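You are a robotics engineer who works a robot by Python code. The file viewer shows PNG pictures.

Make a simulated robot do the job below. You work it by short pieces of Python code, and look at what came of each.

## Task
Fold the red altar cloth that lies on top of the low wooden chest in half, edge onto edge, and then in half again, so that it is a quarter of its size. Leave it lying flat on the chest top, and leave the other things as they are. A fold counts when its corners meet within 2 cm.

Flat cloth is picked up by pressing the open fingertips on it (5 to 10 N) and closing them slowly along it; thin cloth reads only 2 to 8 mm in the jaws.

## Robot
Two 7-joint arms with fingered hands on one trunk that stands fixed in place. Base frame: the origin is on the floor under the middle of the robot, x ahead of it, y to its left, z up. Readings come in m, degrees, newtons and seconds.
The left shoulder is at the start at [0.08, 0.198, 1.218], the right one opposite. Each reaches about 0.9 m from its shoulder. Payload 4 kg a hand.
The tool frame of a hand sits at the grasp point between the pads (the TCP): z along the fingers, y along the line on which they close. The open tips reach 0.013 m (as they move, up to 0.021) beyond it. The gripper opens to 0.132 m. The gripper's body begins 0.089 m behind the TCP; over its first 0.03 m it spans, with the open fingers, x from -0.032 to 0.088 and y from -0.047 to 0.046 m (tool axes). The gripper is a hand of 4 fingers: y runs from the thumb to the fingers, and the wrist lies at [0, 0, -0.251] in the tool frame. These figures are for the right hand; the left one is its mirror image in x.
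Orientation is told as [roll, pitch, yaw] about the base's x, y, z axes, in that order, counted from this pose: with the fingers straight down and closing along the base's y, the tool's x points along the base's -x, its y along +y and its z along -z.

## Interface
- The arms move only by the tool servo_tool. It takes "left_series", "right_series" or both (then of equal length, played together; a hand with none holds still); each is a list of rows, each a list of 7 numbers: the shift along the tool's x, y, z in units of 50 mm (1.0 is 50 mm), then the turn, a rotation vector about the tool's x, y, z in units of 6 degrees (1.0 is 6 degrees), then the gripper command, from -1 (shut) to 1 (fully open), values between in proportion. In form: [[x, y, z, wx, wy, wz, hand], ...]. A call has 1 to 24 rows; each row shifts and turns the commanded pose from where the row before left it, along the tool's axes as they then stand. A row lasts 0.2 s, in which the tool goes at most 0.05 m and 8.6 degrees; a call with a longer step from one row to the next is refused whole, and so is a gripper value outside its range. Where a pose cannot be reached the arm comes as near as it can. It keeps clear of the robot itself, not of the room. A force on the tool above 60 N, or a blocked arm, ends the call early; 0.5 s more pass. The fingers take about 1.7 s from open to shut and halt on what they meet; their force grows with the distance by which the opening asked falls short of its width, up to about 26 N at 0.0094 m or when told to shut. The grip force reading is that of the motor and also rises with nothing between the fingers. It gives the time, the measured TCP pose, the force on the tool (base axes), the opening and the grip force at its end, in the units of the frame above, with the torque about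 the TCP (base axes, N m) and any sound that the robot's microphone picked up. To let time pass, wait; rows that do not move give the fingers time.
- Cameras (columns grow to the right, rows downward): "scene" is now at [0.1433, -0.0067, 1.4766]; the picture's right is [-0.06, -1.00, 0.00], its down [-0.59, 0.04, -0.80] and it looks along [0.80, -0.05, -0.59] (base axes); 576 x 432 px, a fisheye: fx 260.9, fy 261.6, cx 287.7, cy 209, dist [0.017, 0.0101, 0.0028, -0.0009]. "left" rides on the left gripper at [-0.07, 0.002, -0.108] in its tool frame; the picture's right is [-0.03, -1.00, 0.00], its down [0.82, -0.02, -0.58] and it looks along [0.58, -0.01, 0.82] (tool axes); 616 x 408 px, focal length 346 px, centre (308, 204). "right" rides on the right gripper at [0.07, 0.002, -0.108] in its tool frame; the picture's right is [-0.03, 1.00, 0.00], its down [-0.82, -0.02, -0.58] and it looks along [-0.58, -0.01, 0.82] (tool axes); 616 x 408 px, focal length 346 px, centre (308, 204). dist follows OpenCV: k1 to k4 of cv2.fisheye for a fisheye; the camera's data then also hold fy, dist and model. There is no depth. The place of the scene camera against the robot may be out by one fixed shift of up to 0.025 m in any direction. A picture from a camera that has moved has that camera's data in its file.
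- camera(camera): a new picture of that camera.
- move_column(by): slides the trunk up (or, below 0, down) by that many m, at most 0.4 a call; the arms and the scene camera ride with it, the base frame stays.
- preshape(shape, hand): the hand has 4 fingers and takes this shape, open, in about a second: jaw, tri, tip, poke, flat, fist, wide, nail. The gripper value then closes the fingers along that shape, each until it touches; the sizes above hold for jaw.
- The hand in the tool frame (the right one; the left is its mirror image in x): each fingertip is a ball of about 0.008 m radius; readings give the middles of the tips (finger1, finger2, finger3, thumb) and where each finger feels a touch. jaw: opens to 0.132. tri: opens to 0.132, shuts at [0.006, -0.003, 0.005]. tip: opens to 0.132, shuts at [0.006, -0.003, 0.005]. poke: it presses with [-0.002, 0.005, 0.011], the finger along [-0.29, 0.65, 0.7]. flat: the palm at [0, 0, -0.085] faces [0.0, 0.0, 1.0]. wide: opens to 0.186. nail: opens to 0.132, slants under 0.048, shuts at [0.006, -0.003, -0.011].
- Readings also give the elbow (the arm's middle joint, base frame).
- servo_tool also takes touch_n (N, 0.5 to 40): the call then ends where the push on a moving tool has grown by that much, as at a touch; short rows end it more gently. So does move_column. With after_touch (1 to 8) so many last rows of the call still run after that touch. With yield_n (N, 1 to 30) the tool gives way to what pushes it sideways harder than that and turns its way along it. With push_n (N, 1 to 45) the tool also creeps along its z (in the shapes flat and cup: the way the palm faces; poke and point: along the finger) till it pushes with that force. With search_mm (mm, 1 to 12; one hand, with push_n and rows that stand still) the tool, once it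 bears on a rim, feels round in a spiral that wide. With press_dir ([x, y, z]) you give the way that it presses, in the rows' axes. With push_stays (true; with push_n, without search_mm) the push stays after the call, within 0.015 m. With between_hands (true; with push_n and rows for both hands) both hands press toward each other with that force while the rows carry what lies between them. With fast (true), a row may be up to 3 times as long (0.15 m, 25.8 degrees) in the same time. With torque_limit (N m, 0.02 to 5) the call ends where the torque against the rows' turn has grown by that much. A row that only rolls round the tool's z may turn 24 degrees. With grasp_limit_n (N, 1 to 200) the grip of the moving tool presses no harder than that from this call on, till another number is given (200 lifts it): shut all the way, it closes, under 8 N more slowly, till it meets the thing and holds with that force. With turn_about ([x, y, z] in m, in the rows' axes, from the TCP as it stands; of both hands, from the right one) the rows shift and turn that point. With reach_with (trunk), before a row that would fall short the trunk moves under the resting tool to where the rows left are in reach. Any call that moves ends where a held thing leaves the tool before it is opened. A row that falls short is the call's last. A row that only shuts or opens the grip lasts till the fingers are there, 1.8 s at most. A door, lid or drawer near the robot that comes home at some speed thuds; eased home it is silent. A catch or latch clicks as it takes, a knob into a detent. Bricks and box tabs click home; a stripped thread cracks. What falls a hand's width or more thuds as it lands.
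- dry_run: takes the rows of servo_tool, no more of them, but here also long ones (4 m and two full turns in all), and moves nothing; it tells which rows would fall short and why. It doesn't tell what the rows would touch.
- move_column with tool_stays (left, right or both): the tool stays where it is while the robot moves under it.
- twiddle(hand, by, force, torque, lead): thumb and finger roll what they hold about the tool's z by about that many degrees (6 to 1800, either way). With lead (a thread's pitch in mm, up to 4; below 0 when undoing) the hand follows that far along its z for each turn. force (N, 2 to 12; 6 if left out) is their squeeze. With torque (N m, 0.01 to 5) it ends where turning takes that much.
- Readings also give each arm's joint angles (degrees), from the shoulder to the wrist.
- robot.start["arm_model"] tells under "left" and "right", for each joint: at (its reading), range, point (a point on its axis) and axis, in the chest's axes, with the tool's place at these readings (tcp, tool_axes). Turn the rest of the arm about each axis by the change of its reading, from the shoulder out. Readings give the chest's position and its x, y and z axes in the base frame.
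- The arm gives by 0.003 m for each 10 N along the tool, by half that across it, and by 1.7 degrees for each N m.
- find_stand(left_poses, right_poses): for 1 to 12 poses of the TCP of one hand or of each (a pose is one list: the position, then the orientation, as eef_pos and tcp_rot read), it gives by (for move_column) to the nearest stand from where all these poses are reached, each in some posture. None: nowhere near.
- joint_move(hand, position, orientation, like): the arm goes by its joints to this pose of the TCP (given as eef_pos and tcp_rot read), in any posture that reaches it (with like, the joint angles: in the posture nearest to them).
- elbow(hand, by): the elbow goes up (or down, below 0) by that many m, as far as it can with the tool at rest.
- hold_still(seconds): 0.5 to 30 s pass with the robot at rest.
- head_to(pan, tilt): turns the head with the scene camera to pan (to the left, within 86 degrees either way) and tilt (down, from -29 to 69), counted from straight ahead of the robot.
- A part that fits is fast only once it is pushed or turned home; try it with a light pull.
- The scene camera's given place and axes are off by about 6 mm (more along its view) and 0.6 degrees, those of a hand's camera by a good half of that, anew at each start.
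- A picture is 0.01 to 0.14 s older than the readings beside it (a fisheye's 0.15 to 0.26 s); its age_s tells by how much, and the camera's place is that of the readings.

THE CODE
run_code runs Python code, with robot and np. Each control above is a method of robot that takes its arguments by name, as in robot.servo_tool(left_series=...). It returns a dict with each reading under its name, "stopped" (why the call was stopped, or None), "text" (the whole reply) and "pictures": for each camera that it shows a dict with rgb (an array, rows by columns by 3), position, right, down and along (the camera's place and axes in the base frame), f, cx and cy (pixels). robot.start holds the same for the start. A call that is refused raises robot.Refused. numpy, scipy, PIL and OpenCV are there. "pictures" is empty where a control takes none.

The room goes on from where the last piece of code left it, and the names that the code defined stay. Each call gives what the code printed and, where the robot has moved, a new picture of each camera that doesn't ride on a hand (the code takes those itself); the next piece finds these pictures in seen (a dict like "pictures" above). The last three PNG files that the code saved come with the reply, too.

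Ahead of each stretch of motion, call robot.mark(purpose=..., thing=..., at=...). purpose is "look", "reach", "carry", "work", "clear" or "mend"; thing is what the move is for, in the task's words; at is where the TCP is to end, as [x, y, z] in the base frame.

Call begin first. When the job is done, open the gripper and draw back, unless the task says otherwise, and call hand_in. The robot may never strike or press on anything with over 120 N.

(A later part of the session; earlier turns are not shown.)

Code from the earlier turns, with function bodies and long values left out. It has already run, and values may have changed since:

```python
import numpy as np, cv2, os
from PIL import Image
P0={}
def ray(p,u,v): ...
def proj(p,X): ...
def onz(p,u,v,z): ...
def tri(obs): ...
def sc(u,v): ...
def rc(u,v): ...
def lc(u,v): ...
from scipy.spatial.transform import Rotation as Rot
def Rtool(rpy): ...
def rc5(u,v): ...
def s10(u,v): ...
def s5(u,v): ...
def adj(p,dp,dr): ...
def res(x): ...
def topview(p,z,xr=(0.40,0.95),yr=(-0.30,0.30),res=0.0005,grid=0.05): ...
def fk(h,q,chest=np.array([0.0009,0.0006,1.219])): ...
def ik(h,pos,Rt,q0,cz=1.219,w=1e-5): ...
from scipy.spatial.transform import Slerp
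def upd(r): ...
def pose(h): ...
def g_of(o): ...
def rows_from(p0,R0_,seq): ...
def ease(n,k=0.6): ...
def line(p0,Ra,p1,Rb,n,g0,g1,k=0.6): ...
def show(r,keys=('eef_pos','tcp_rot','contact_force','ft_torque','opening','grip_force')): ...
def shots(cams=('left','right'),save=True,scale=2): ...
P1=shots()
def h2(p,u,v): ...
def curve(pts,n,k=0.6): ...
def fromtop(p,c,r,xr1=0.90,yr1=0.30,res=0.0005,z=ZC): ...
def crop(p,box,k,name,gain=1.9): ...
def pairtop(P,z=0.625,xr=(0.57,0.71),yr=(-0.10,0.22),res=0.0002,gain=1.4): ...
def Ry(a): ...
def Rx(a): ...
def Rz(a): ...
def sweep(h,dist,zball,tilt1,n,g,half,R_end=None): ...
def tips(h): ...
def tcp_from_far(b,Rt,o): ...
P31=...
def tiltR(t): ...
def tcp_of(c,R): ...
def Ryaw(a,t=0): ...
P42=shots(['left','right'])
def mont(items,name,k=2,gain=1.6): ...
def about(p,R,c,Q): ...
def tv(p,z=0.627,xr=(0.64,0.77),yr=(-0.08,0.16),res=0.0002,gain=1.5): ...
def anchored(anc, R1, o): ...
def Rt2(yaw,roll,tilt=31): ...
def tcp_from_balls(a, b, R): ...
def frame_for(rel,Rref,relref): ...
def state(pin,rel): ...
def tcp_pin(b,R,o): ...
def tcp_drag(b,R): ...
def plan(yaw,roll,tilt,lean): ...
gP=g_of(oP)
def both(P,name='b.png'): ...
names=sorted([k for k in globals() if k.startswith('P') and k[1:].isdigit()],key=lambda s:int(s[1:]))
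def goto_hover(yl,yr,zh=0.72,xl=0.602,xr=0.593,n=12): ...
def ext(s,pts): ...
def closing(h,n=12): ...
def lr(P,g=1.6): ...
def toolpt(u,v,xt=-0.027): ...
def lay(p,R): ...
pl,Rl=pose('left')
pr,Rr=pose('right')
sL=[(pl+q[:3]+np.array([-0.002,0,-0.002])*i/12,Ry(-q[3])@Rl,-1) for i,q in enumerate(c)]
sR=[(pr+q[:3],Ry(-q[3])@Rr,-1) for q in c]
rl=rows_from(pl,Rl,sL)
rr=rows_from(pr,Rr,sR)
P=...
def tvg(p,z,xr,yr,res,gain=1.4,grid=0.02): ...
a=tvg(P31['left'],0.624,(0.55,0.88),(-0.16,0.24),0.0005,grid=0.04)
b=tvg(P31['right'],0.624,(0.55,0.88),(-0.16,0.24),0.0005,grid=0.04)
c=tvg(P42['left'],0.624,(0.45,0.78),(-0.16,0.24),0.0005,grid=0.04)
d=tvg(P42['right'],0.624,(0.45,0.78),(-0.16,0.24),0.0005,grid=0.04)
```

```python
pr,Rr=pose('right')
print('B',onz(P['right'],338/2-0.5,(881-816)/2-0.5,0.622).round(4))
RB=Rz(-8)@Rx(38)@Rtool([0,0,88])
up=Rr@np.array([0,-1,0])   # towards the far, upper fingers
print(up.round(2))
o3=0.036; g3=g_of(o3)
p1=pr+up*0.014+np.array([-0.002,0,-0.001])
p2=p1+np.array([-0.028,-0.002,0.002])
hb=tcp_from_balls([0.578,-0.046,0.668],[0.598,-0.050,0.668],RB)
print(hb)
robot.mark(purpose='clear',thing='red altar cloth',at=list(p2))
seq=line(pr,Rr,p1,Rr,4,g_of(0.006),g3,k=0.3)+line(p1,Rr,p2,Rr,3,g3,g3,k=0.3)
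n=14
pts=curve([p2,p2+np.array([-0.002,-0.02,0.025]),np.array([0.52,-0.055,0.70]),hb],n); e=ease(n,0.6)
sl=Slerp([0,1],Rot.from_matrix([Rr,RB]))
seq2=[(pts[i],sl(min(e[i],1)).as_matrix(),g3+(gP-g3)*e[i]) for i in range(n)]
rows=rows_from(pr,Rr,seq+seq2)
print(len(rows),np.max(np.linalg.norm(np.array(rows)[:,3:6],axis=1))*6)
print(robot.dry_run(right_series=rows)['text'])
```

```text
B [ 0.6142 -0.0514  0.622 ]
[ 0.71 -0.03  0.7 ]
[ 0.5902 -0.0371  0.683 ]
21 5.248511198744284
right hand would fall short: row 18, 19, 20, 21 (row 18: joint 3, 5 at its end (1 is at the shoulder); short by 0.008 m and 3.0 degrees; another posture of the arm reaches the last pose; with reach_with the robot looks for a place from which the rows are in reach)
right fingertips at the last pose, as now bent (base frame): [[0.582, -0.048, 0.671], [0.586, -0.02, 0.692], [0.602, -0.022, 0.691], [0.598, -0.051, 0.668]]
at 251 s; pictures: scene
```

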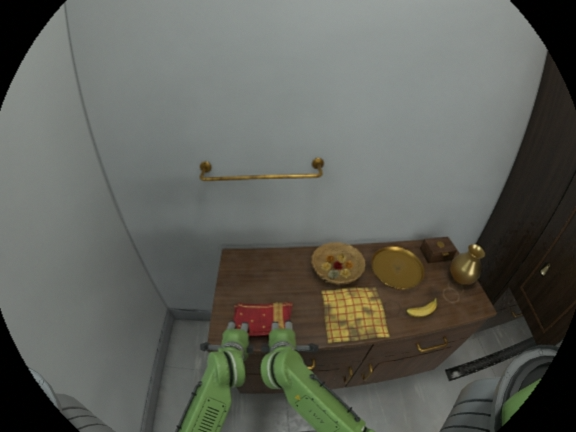

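```python
RB=Rt2(-15,20,12); o4=0.04; g4=g_of(o4)
def tcp_thumb(b,R,o): return np.array(b)-R@np.array([0.018,-(o/2+0.008),0.005])
hb=tcp_thumb([0.598,-0.050,0.665],RB,o4); print(hb)
n=17
pts=curve([p2,p2+np.array([-0.002,-0.02,0.028]),np.array([0.53,-0.05,0.71]),hb],n); e=ease(n,0.6)
er=np.clip((e-0.04)/0.96,0,1)
sl=Slerp([0,1],Rot.from_matrix([Rr,RB]))
seq2=[(pts[i],sl(min(er[i],1)).as_matrix(),g3+(g4-g3)*e[i]) for i in range(n)]
rows=rows_from(pr,Rr,seq+seq2)
print(len(rows),np.max(np.linalg.norm(np.array(rows)[:,3:6],axis=1))*6)
print(robot.dry_run(right_series=rows)['text'])
# clearance of the right hand's points from the left hand and the chest
hp=np.array([[0.018,0.028,0.005],[-0.018,0.028,0.005],[-0.018,-0.028,0.005],[0.018,-0.028,0.005],[0.088,0.047,-0.089],[0.088,-0.047,-0.089],[-0.035,0.055,-0.06],[-0.035,-0.055,-0.06],[-0.05,0,-0.16],[0,0,-0.251]])
for p_,R_,g_ in (seq+seq2)[::2]:
    w=p_+hp@R_.T; print(p_.round(3),'max y',w[:,1].max().round(3),w[:,1].argmax(),'min z',w[:,2].min().round(3),w[:,2].argmin(),'wrist',w[-1].round(3))
```

```text
[ 0.62   -0.0317  0.6827]
24 9.095331720003562
every row is in reach
right fingertips at the last pose, as now bent (base frame): [[0.606, -0.019, 0.68], [0.64, -0.029, 0.687], [0.636, -0.043, 0.68], [0.602, -0.033, 0.672]]
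[ 0.483 -0.01   0.648] max y 0.041 8 min z 0.624 0 wrist [ 0.306 -0.008  0.826]
[ 0.488 -0.01   0.653] max y 0.041 8 min z 0.629 0 wrist [ 0.311 -0.008  0.831]
[ 0.481 -0.011  0.655] max y 0.04 8 min z 0.632 0 wrist [ 0.304 -0.009  0.833]
[ 0.462 -0.012  0.657] max y 0.039 8 min z 0.633 0 wrist [ 0.285 -0.011  0.835]
[ 0.46  -0.022  0.67 ] max y 0.03 8 min z 0.646 0 wrist [ 0.286 -0.018  0.852]
[ 0.46  -0.033  0.686] max y 0.02 8 min z 0.662 0 wrist [ 0.299 -0.025  0.879]
[ 0.477 -0.042  0.699] max y 0.019 6 min z 0.676 0 wrist [ 0.335 -0.034  0.905]
[ 0.513 -0.049  0.709] max y 0.016 6 min z 0.689 0 wrist [ 0.391 -0.047  0.928]
[ 0.545 -0.05   0.709] max y 0.012 6 min z 0.694 0 wrist [ 0.442 -0.062  0.938]
[ 0.572 -0.046  0.704] max y 0.005 6 min z 0.691 3 wrist [ 0.485 -0.077  0.938]
[ 0.596 -0.041  0.696] max y -0.002 6 min z 0.68 3 wrist [ 0.519 -0.089  0.929]
[ 0.614 -0.034  0.686] max y 0.011 4 min z 0.669 3 wrist [ 0.541 -0.097  0.918]
at 254 s; pictures: scene
```

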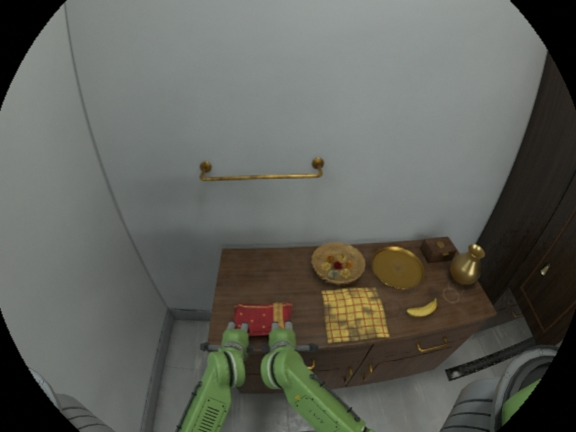

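```python
seq=[(pr,Rr,g_of(0.012))]+line(pr,Rr,p1,Rr,3,g_of(0.012),g3,k=0.3)+line(p1,Rr,p2,Rr,4,g3,g3,k=0.3)
r=upd(robot.servo_tool(right_series=rows_from(pr,Rr,seq))); show(r)
P=shots(('left','right'),save=False); P68=P; lr(P)
```

```text
t 258.8 stopped None chest [0.0011, -0.0005, 1.105]
left eef_pos=[0.4822, 0.1137, 0.6425] tcp_rot=[-44.9, -1.7, 88.2] contact_force=[-0.3, -0.7, -0.4] ft_torque=[0.0, 0.03, 0.01] opening=0.0096 grip_force=18.1
right eef_pos=[0.463, -0.013, 0.6566] tcp_rot=[-44.8, -1.1, 88.4] contact_force=[0.3, 0.7, -0.4] ft_torque=[0.0, 0.01, 0.0] opening=0.0357 grip_force=0.0
at 259 s; pictures: scene, lr.png
```

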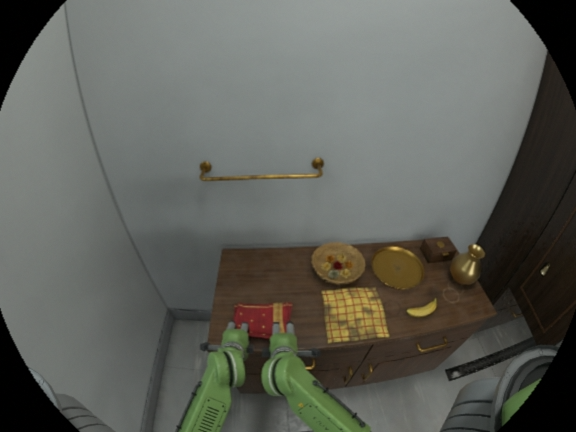

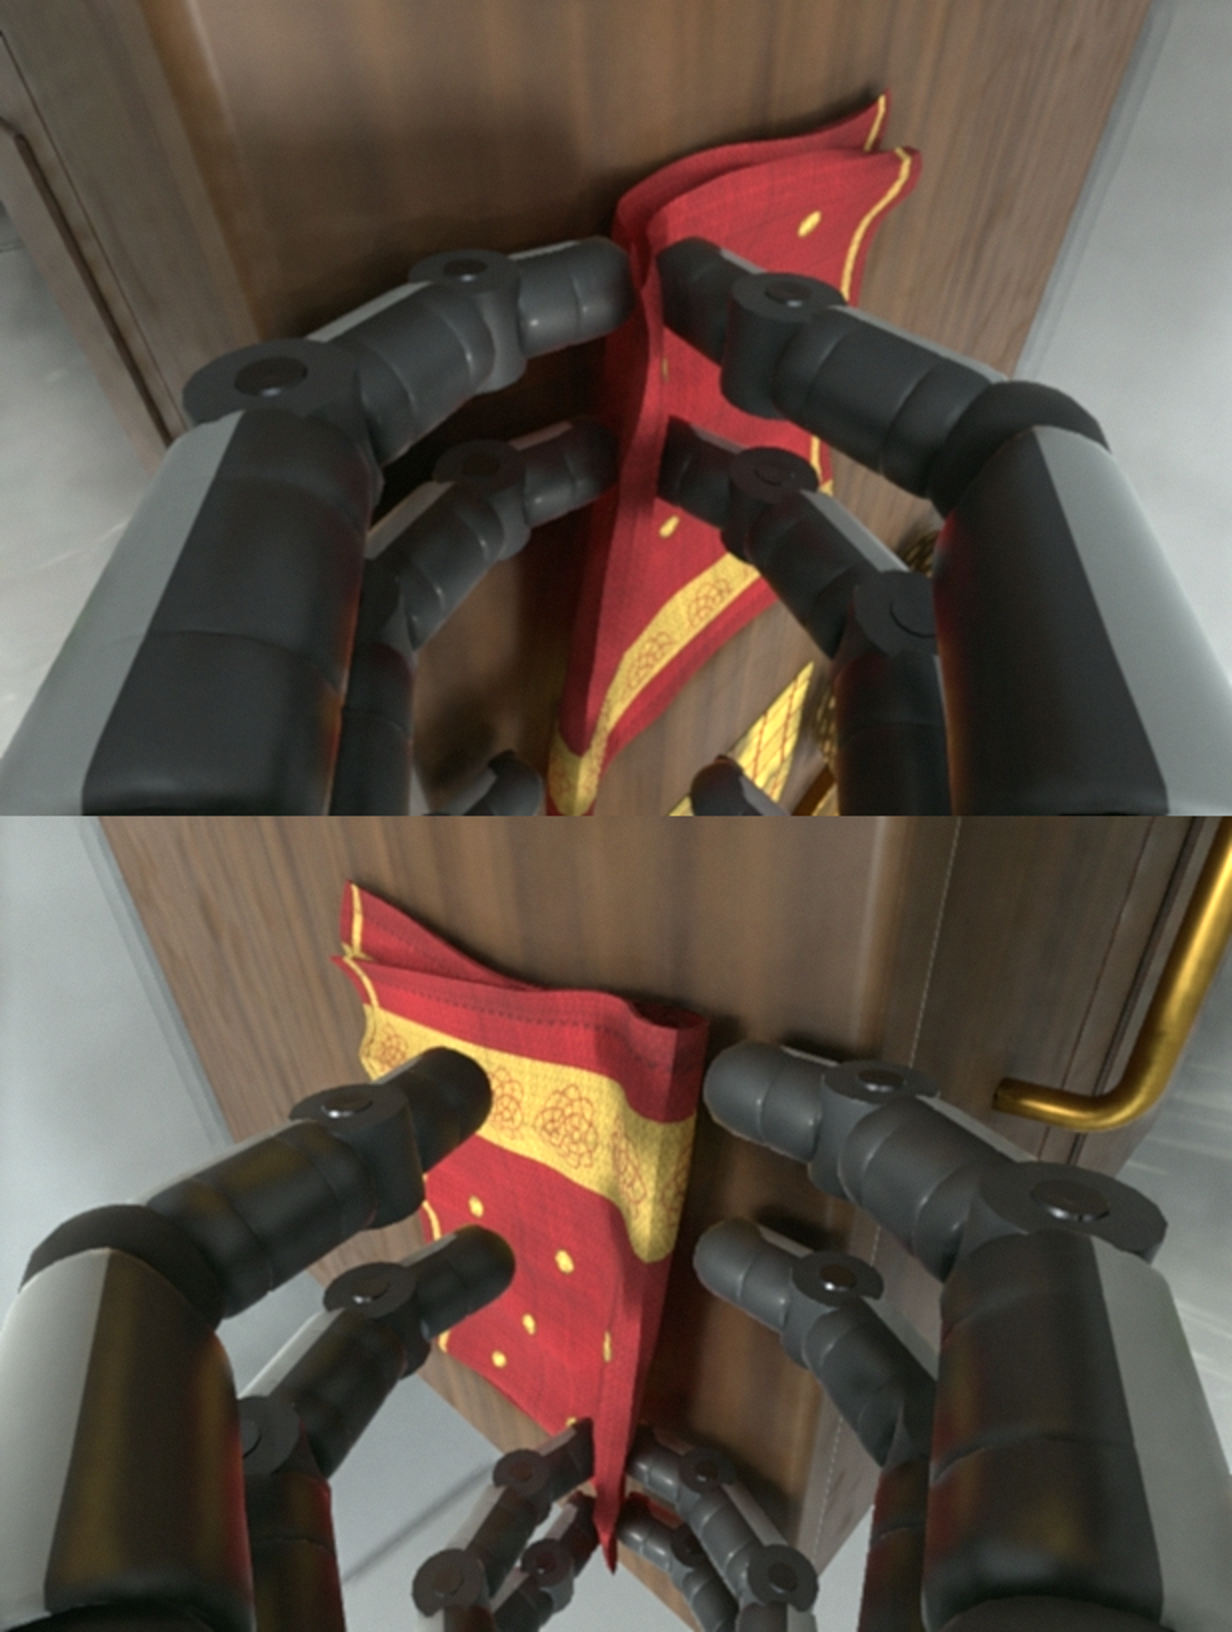

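```python
pr,Rr=pose('right')
print(onz(P['right'],708/2,(1025-816)/2,0.635).round(4),onz(P['right'],690/2,(1180-816)/2,0.638).round(4)); print(tips('right').round(4))
n=20
pts=curve([pr,pr+np.array([-0.005,-0.018,0.03]),np.array([0.53,-0.05,0.712]),hb],n); e=ease(n,0.6)
er=np.clip((e-0.05)/0.95,0,1)
sl=Slerp([0,1],Rot.from_matrix([Rr,RB]))
seq2=[(pts[i],sl(min(er[i],1)).as_matrix(),g3+(g4-g3)*e[i]) for i in range(n)]
rows=rows_from(pr,Rr,seq2)
print(np.max(np.linalg.norm(np.array(rows)[:,3:6],axis=1))*6)
d=robot.dry_run(right_series=rows); print(d['text'][:40])
if d['text'].startswith('every'):
    robot.mark(purpose='mend',thing='red altar cloth',at=list(hb+np.array([0,0,-0.035])))
    r=upd(robot.servo_tool(right_series=rows)); show(r); print(tips('right').round(4))
    P=shots(('left','right','scene'),save=False); P69=P; lr(P)
    Image.fromarray(tvg(P['right'],0.624,(0.52,0.66),(-0.08,0.16),0.0002,gain=1.6)).save('a.png')
```

```text
[ 0.4603 -0.0395  0.635 ] [ 0.4618 -0.0078  0.638 ]
[[ 0.4481 -0.0308  0.6347]
 [ 0.4485  0.0058  0.6352]
 [ 0.4857  0.0047  0.6718]
 [ 0.4843 -0.0322  0.6719]]
7.800611466441248
every row is in reach
right fingertips a
t 263.1 stopped None chest [0.0027, 0.0016, 1.1035]
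left eef_pos=[0.4825, 0.1137, 0.6423] tcp_rot=[-44.9, -1.7, 88.2] contact_force=[0.2, 0.1, 1.4] ft_torque=[0.01, 0.04, -0.01] opening=0.0096 grip_force=18.0
right eef_pos=[0.6171, -0.0318, 0.6834] tcp_rot=[20.6, -11.3, -18.9] contact_force=[0.0, -0.4, -0.4] ft_torque=[-0.01, -0.03, -0.03] opening=0.0389 grip_force=0.1
[[ 0.6089 -0.      0.6846]
 [ 0.6421 -0.0115  0.6923]
 [ 0.6291 -0.0615  0.6729]
 [ 0.5947 -0.0505  0.6656]]
at 263 s; pictures: scene, lr.png, a.png
```

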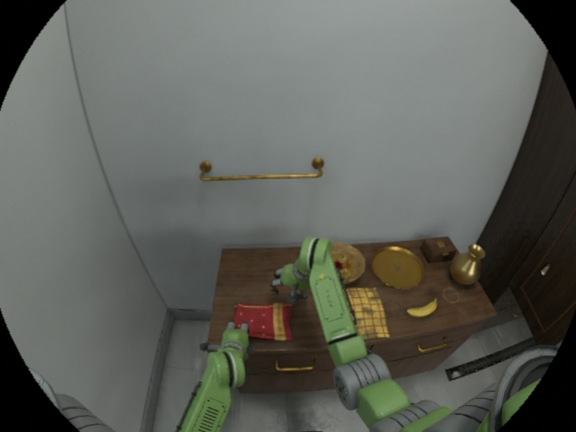

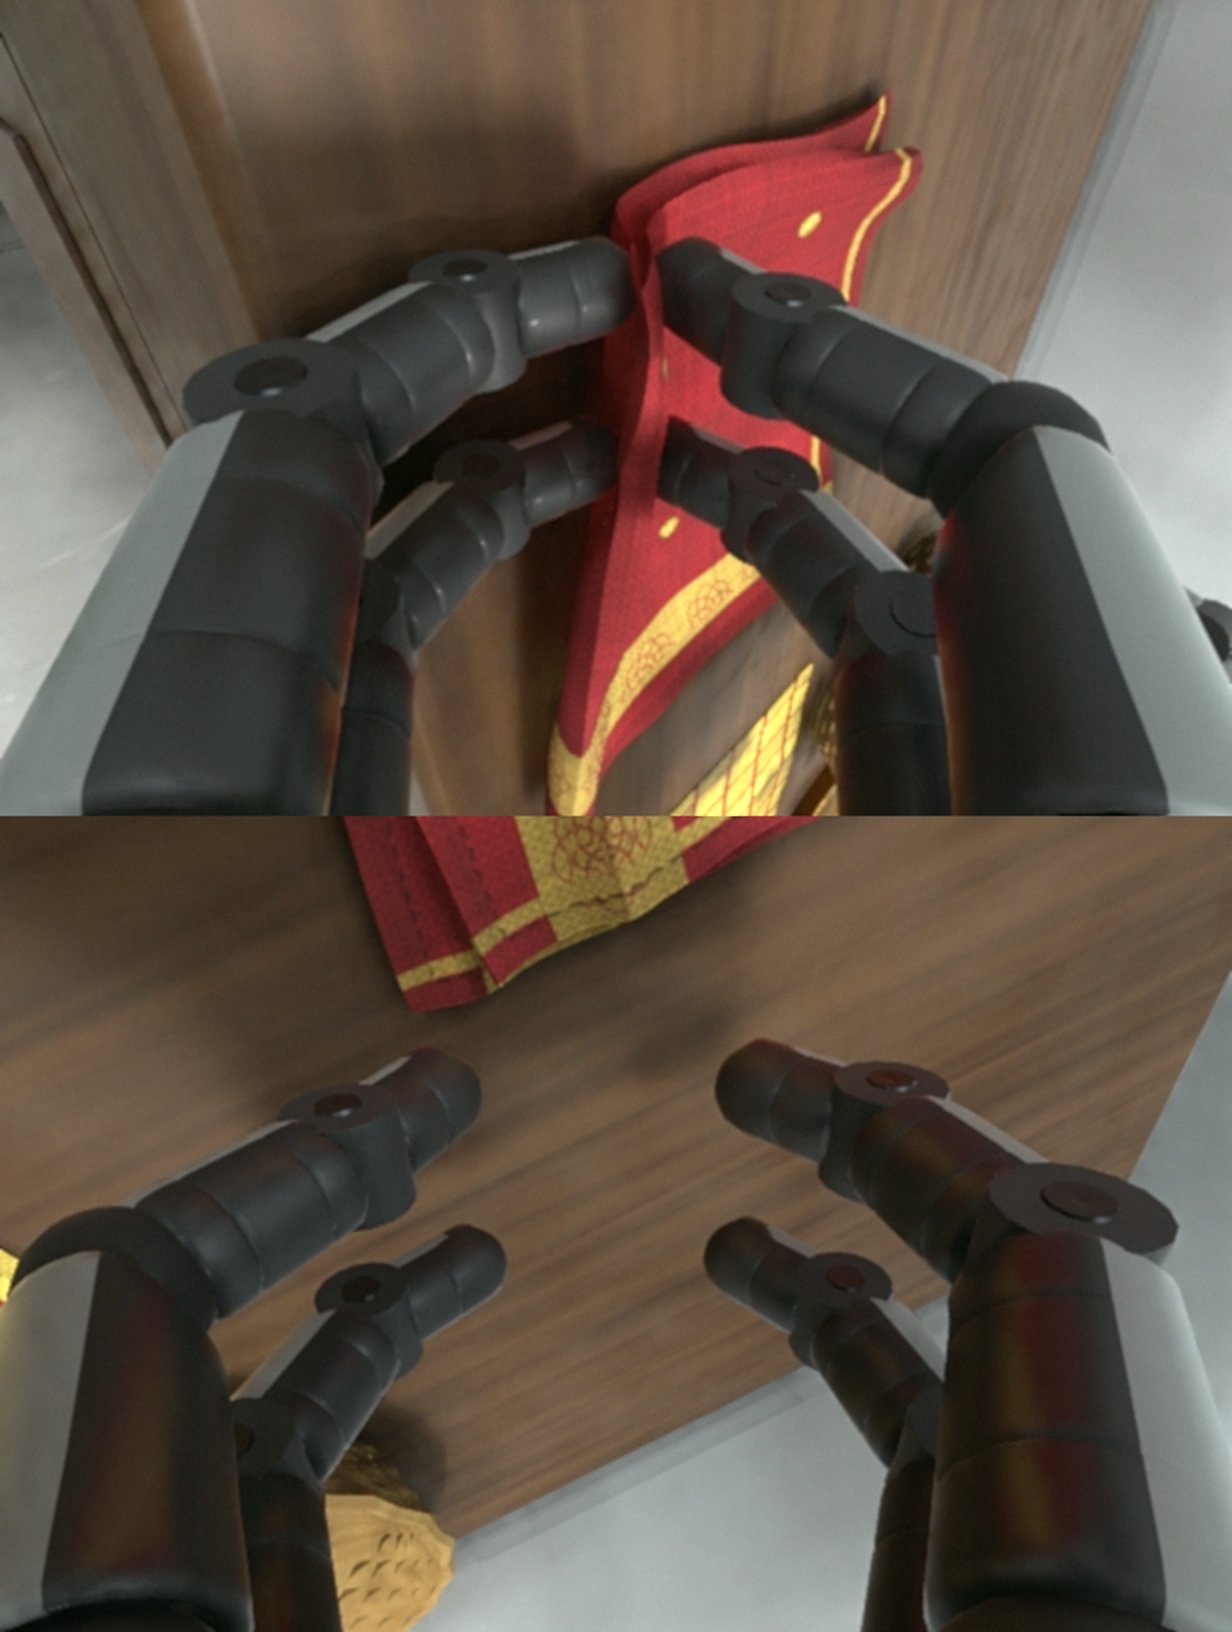

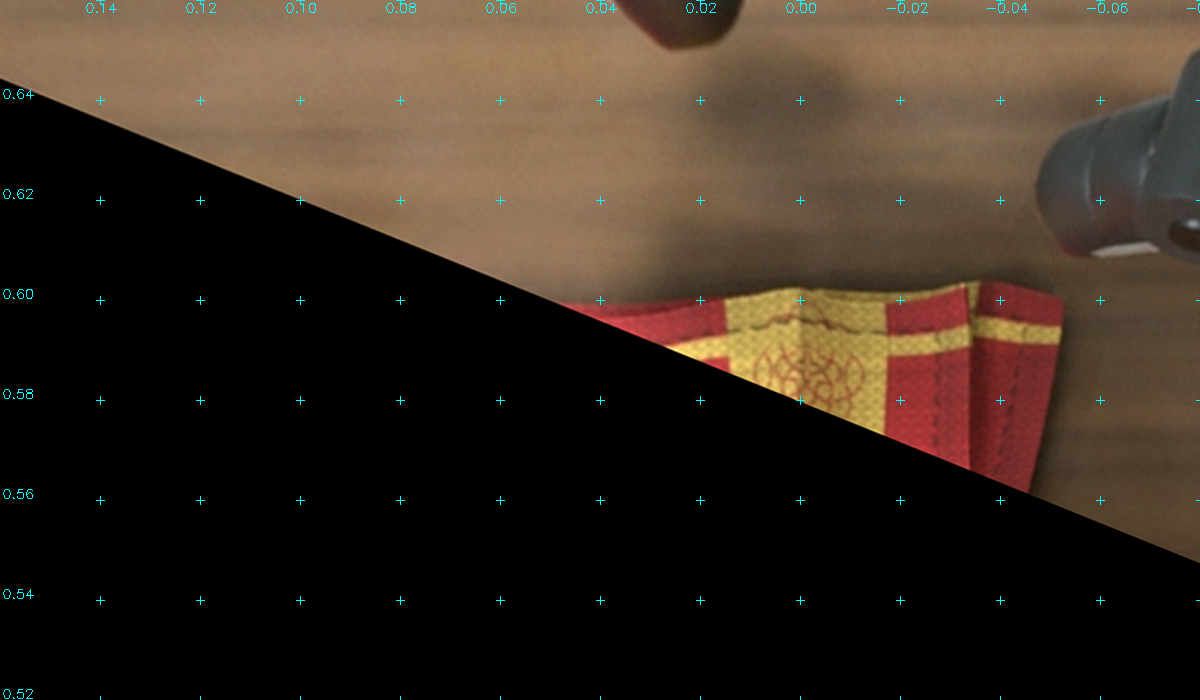

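```python
def tri2(obs):
    A_=np.zeros((3,3)); b_=np.zeros(3); rs=[]
    for p_,u,v in obs:
        o,d=ray(p_,u,v); d=d/np.linalg.norm(d); M=np.eye(3)-np.outer(d,d); A_+=M; b_+=M@o; rs.append((o,M))
    X=np.linalg.solve(A_,b_); return X.round(4),[round(float(np.linalg.norm(M@(X-o))),4) for o,M in rs]
h=lambda u,v:(u/2-0.5,(v-816)/2-0.5)
print('B',tri2([(P69['right'],*h(413,1011)),(P68['right'],*h(348,881))]))
print('A',tri2([(P69['right'],*h(497,985)),(P68['right'],*h(332,958))]))
print('ridge',tri2([(P69['right'],*h(631,918)),(P68['right'],*h(361,1055))]))
print('B band',tri2([(P69['right'],*h(489,995)),(P68['right'],*h(341,944))]))
print(P69['right']['position'],P68['right']['position'])
crop(P69['right'],(160,0,400,130),6,'c.png',gain=2.0)
crop(P68['right'],(150,20,370,200),6,'b.png',gain=1.7)
crop(P69['left'],(300,30,480,170),7,'a.png',gain=1.3)
```

```text
B (array([ 0.5965, -0.0527,  0.6308]), [0.0011, 0.0011])
A (array([ 0.5921, -0.0347,  0.6437]), [0.001, 0.001])
ridge (array([ 0.5913, -0.0055,  0.6437]), [0.0008, 0.0008])
B band (array([ 0.5965, -0.0369,  0.638 ]), [0.001, 0.001])
[ 0.5226 -0.0368  0.7694] [ 0.3838 -0.0821  0.7313]
at 263 s; pictures: c.png, b.png, a.png
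```

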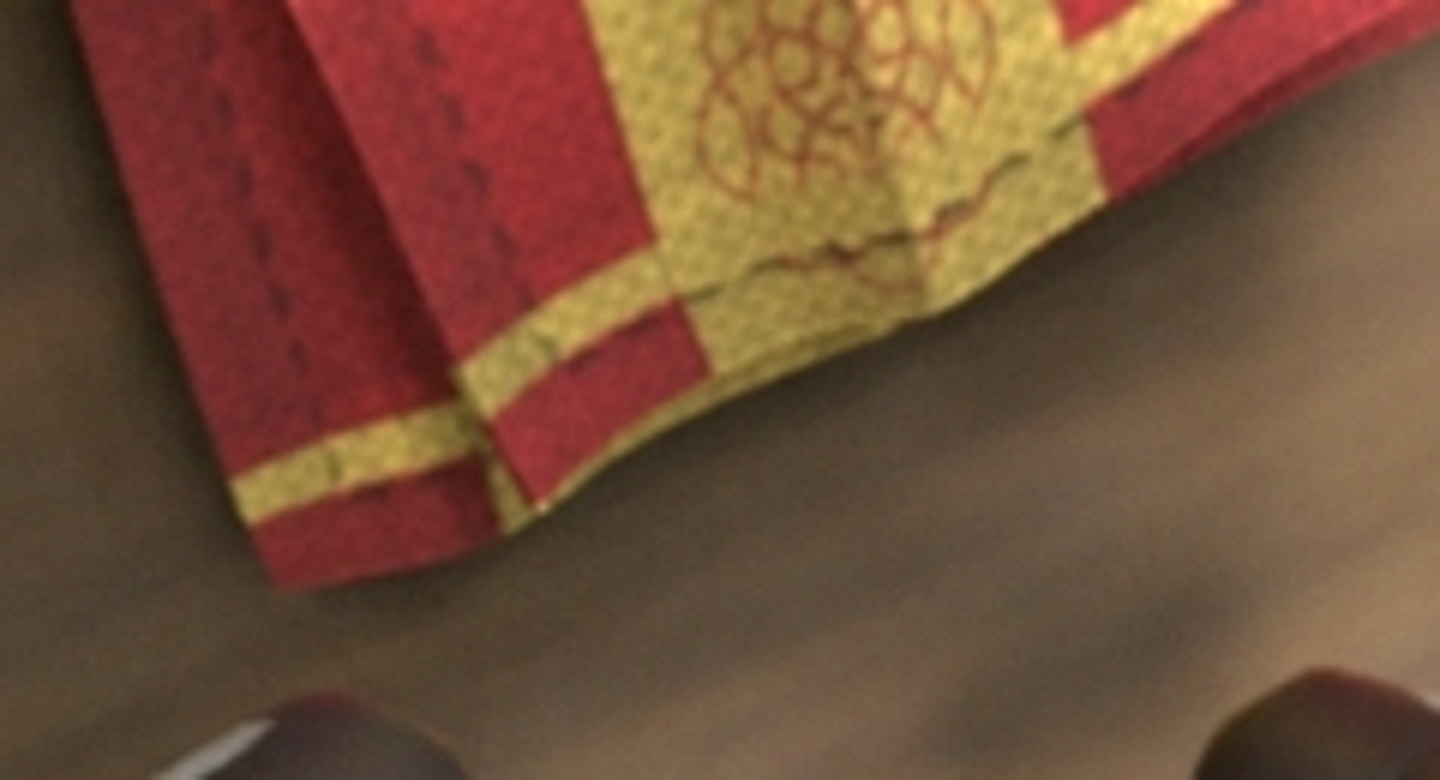

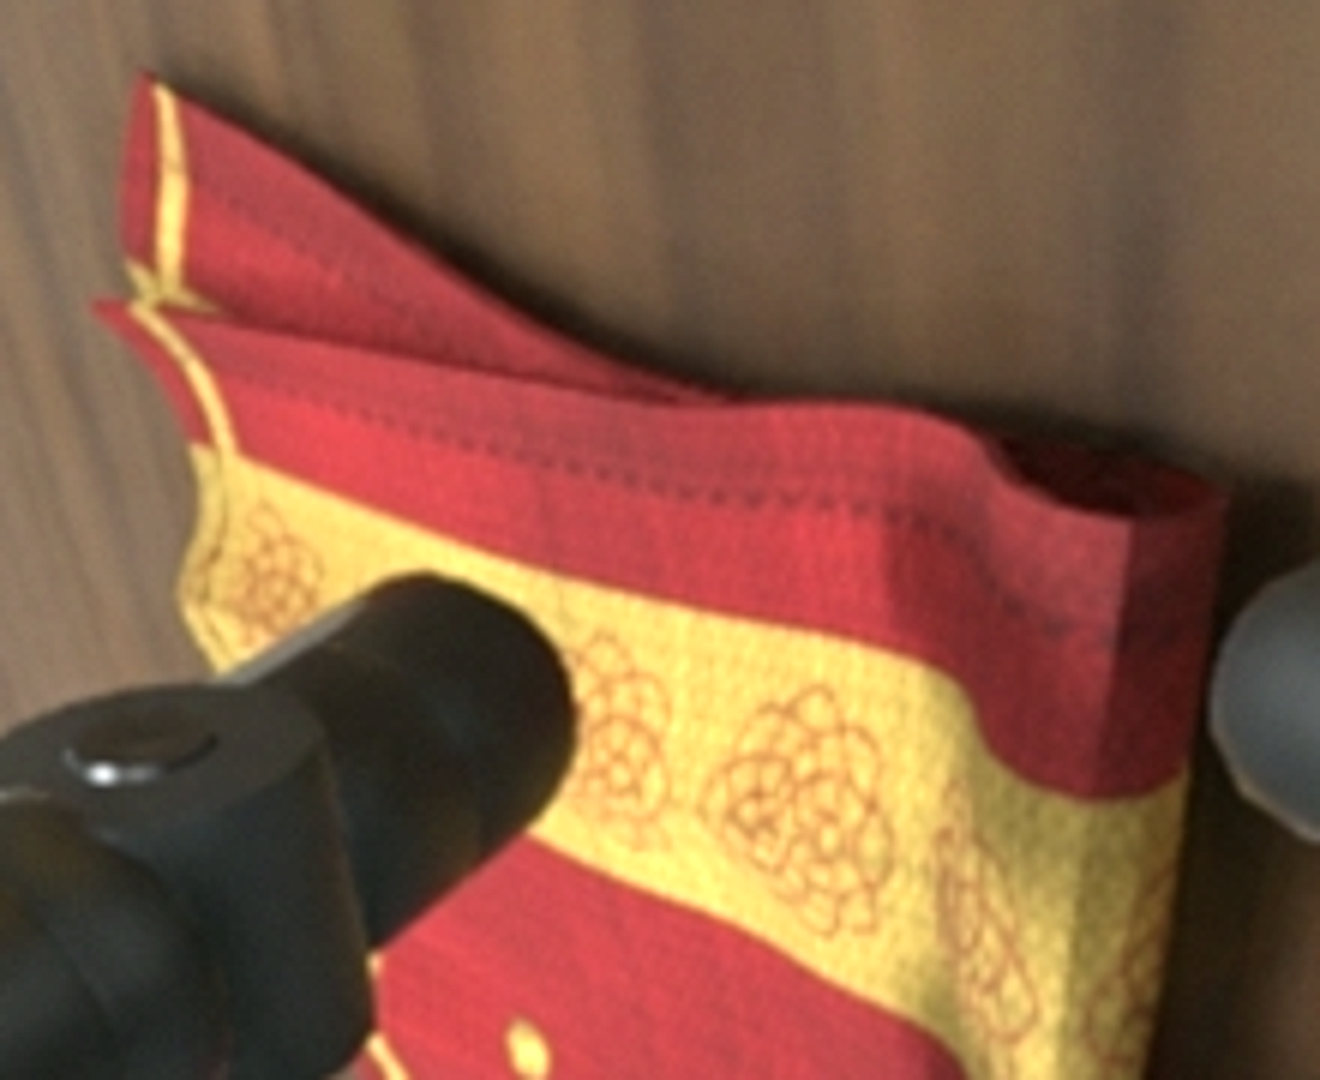

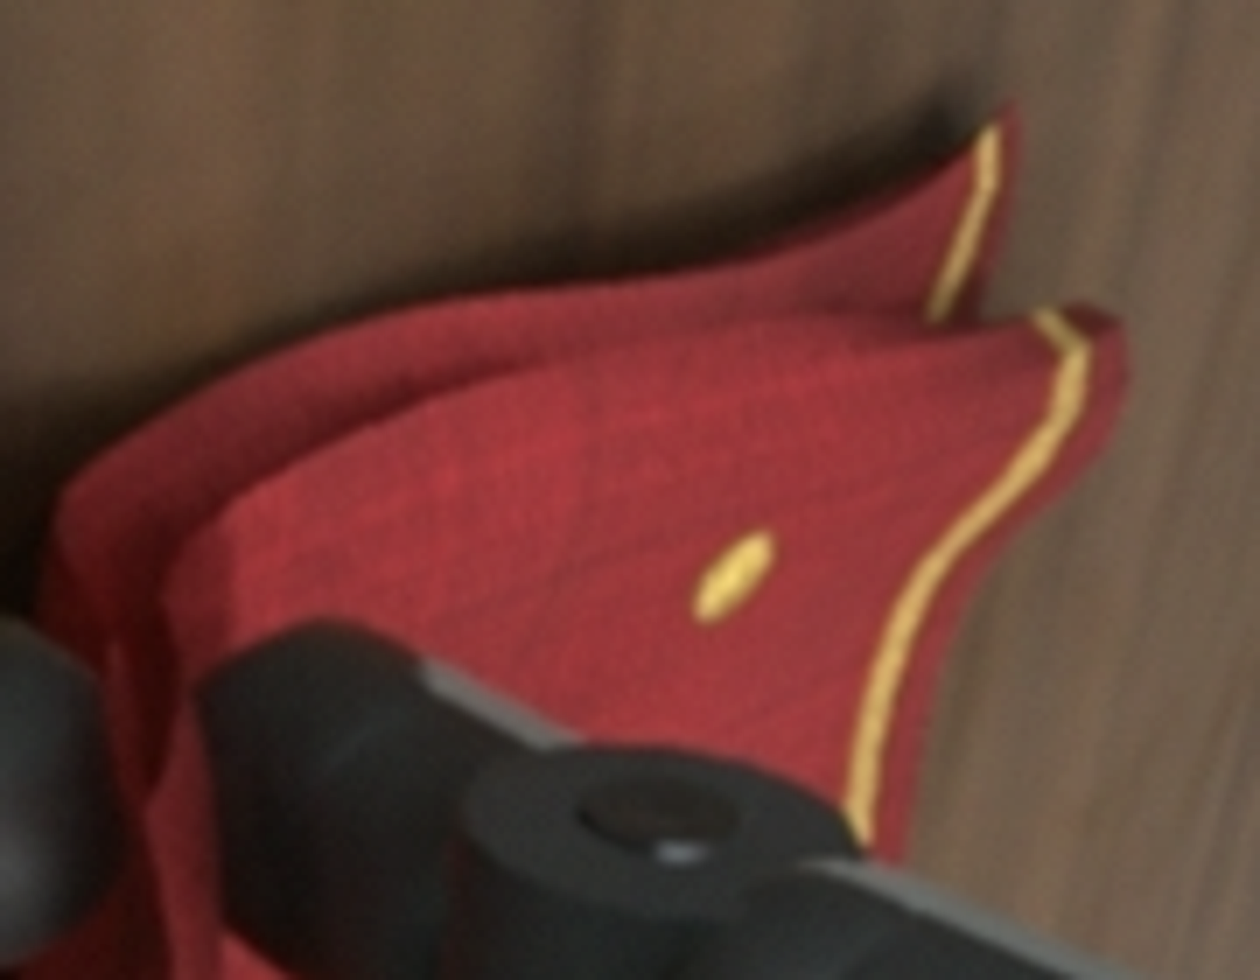

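```python
def sheet(keys,name,g=1.5):
    rows=[]
    for k in keys:
        v=globals()[k]; rows.append(np.hstack([v[c]['rgb'] if c in v else np.zeros((408,616,3),np.uint8) for c in ('left','right')]))
    Image.fromarray(np.vstack(rows)).point(lambda v:min(255,int(v*g))).save(name)
sheet(['P1','P3','P31','P32'],'a.png'); sheet(['P33','P35','P37','P40'],'b.png')
Image.fromarray(np.hstack([np.array(Image.fromarray(globals()[k]['scene']['rgb']).crop((200,210,330,360)).resize((520,600),Image.BICUBIC)) for k in ['P31','P32','P33']])).point(lambda v:min(255,int(v*1.5))).save('c.png')
```

```text
at 263 s; pictures: a.png, b.png, c.png
```

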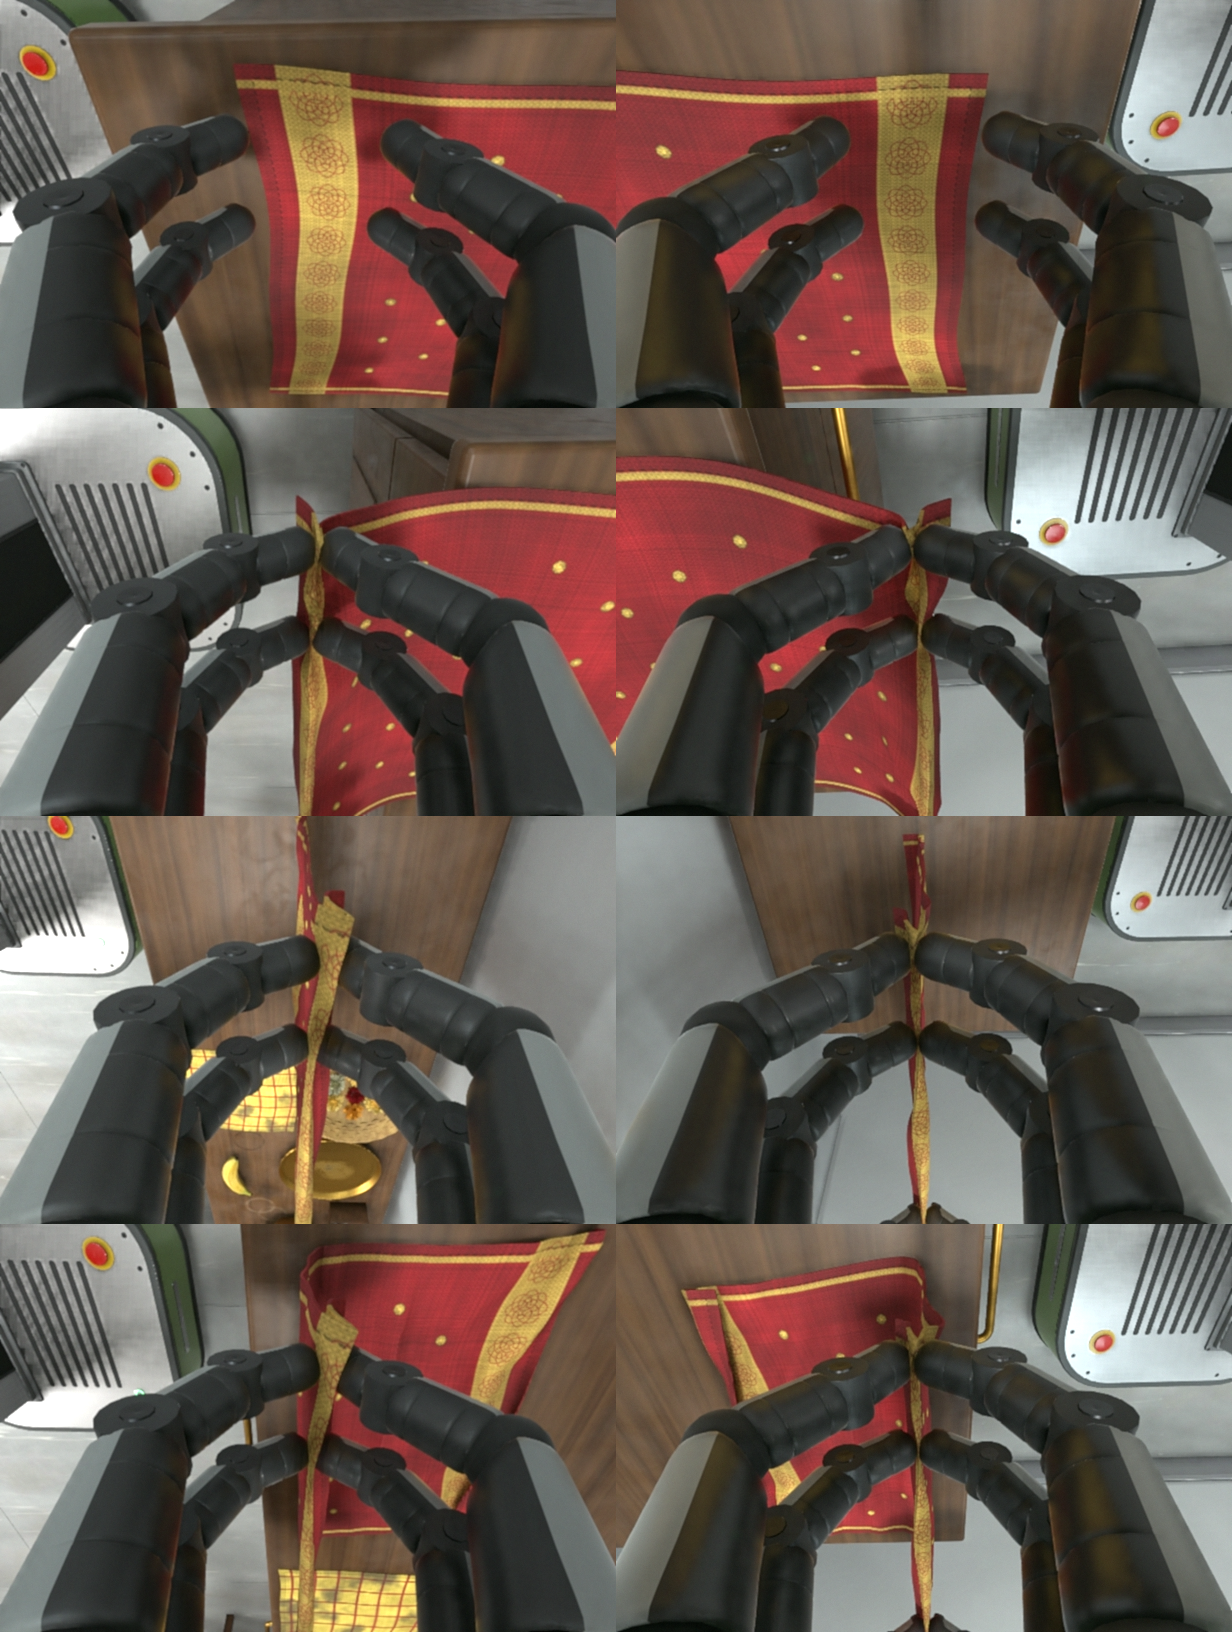

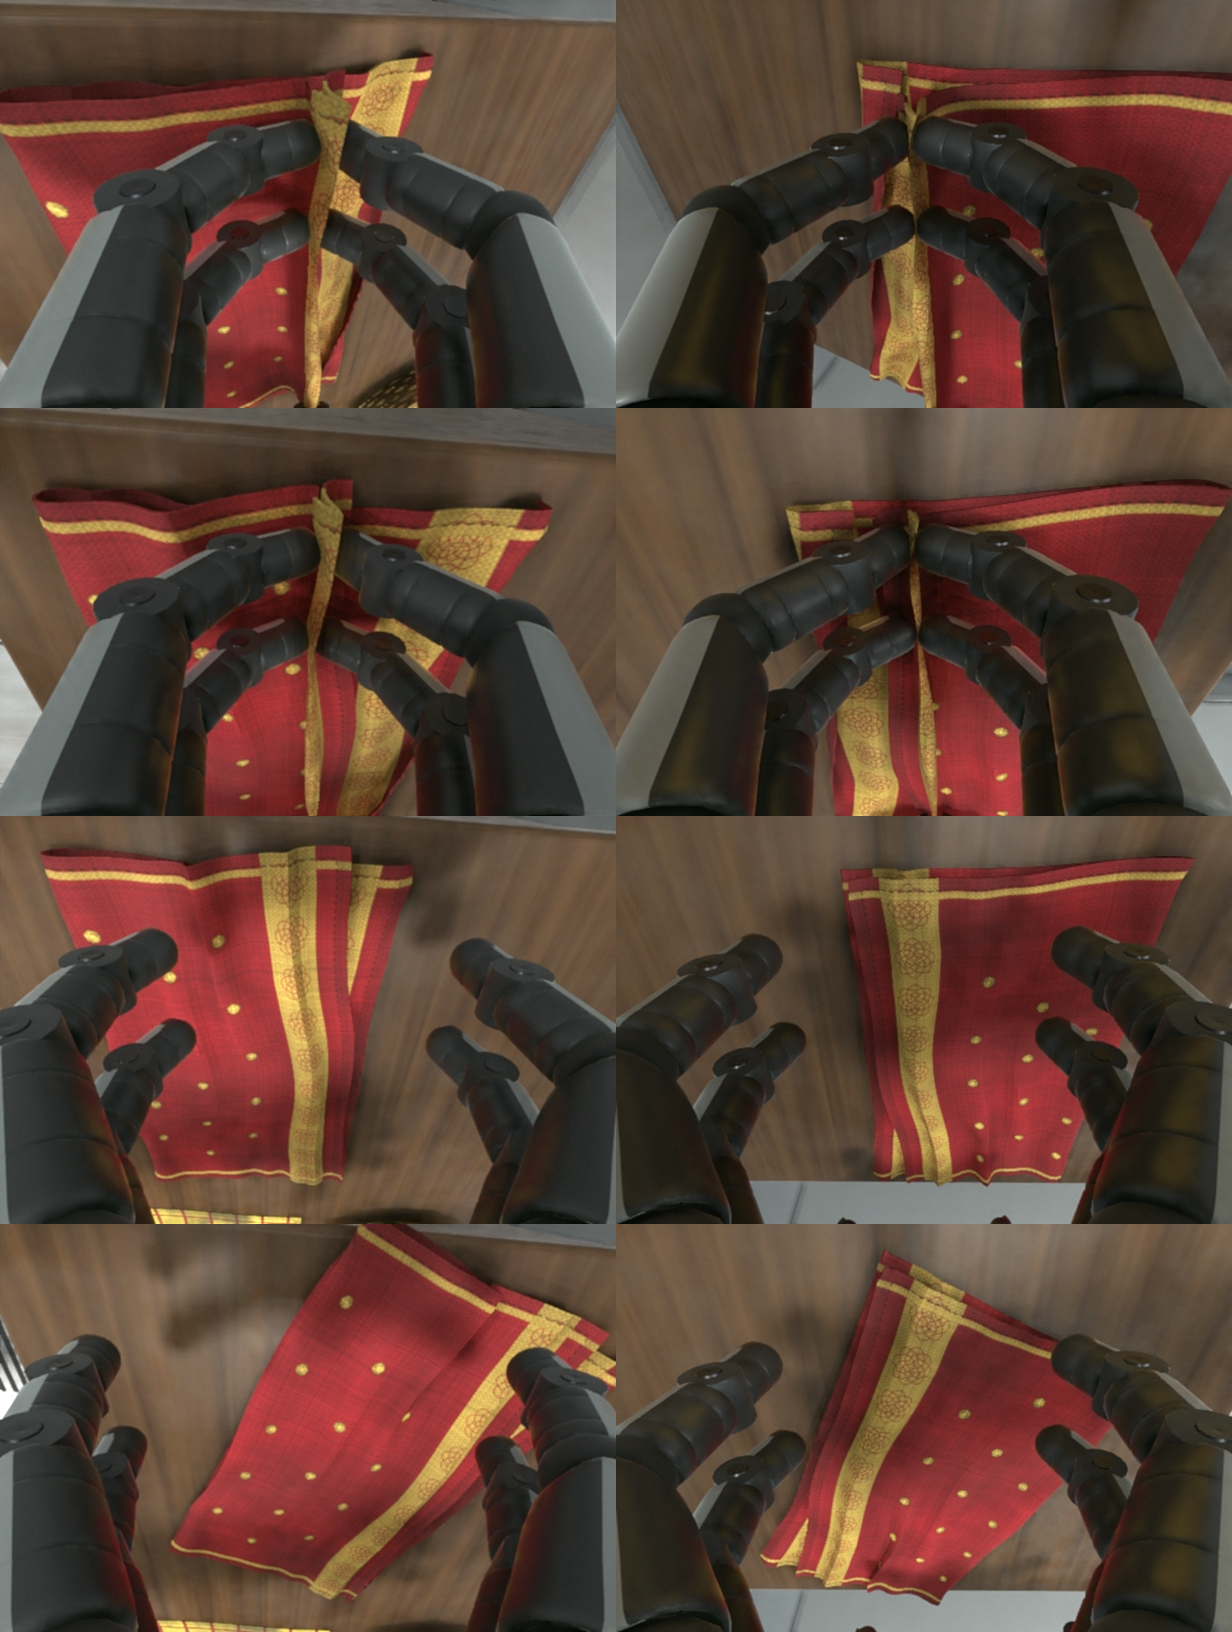

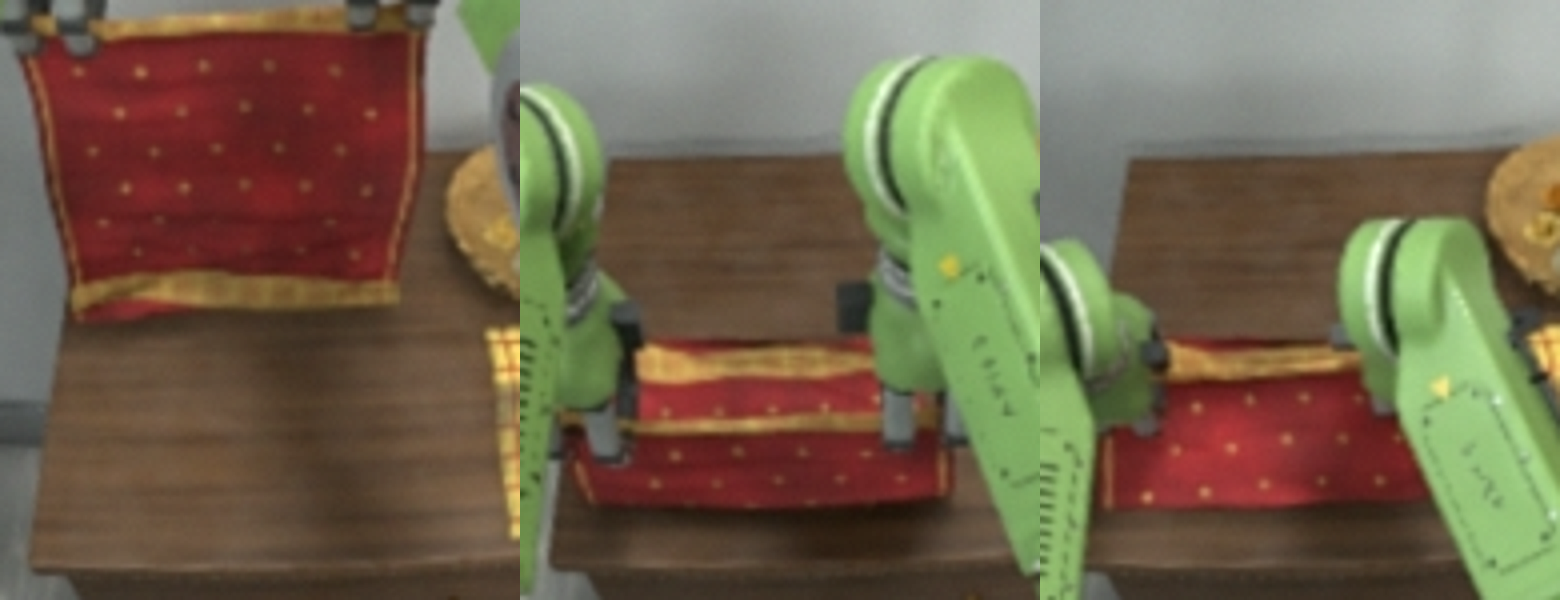

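```python
a=tvg(P1['left'],0.622,(0.48,0.70),(-0.12,0.23),0.00025); b=tvg(P1['right'],0.622,(0.48,0.70),(-0.12,0.23),0.00025)
Image.fromarray(np.vstack([a,b])).save('a.png')
```

```text
at 263 s; pictures: a.png
```

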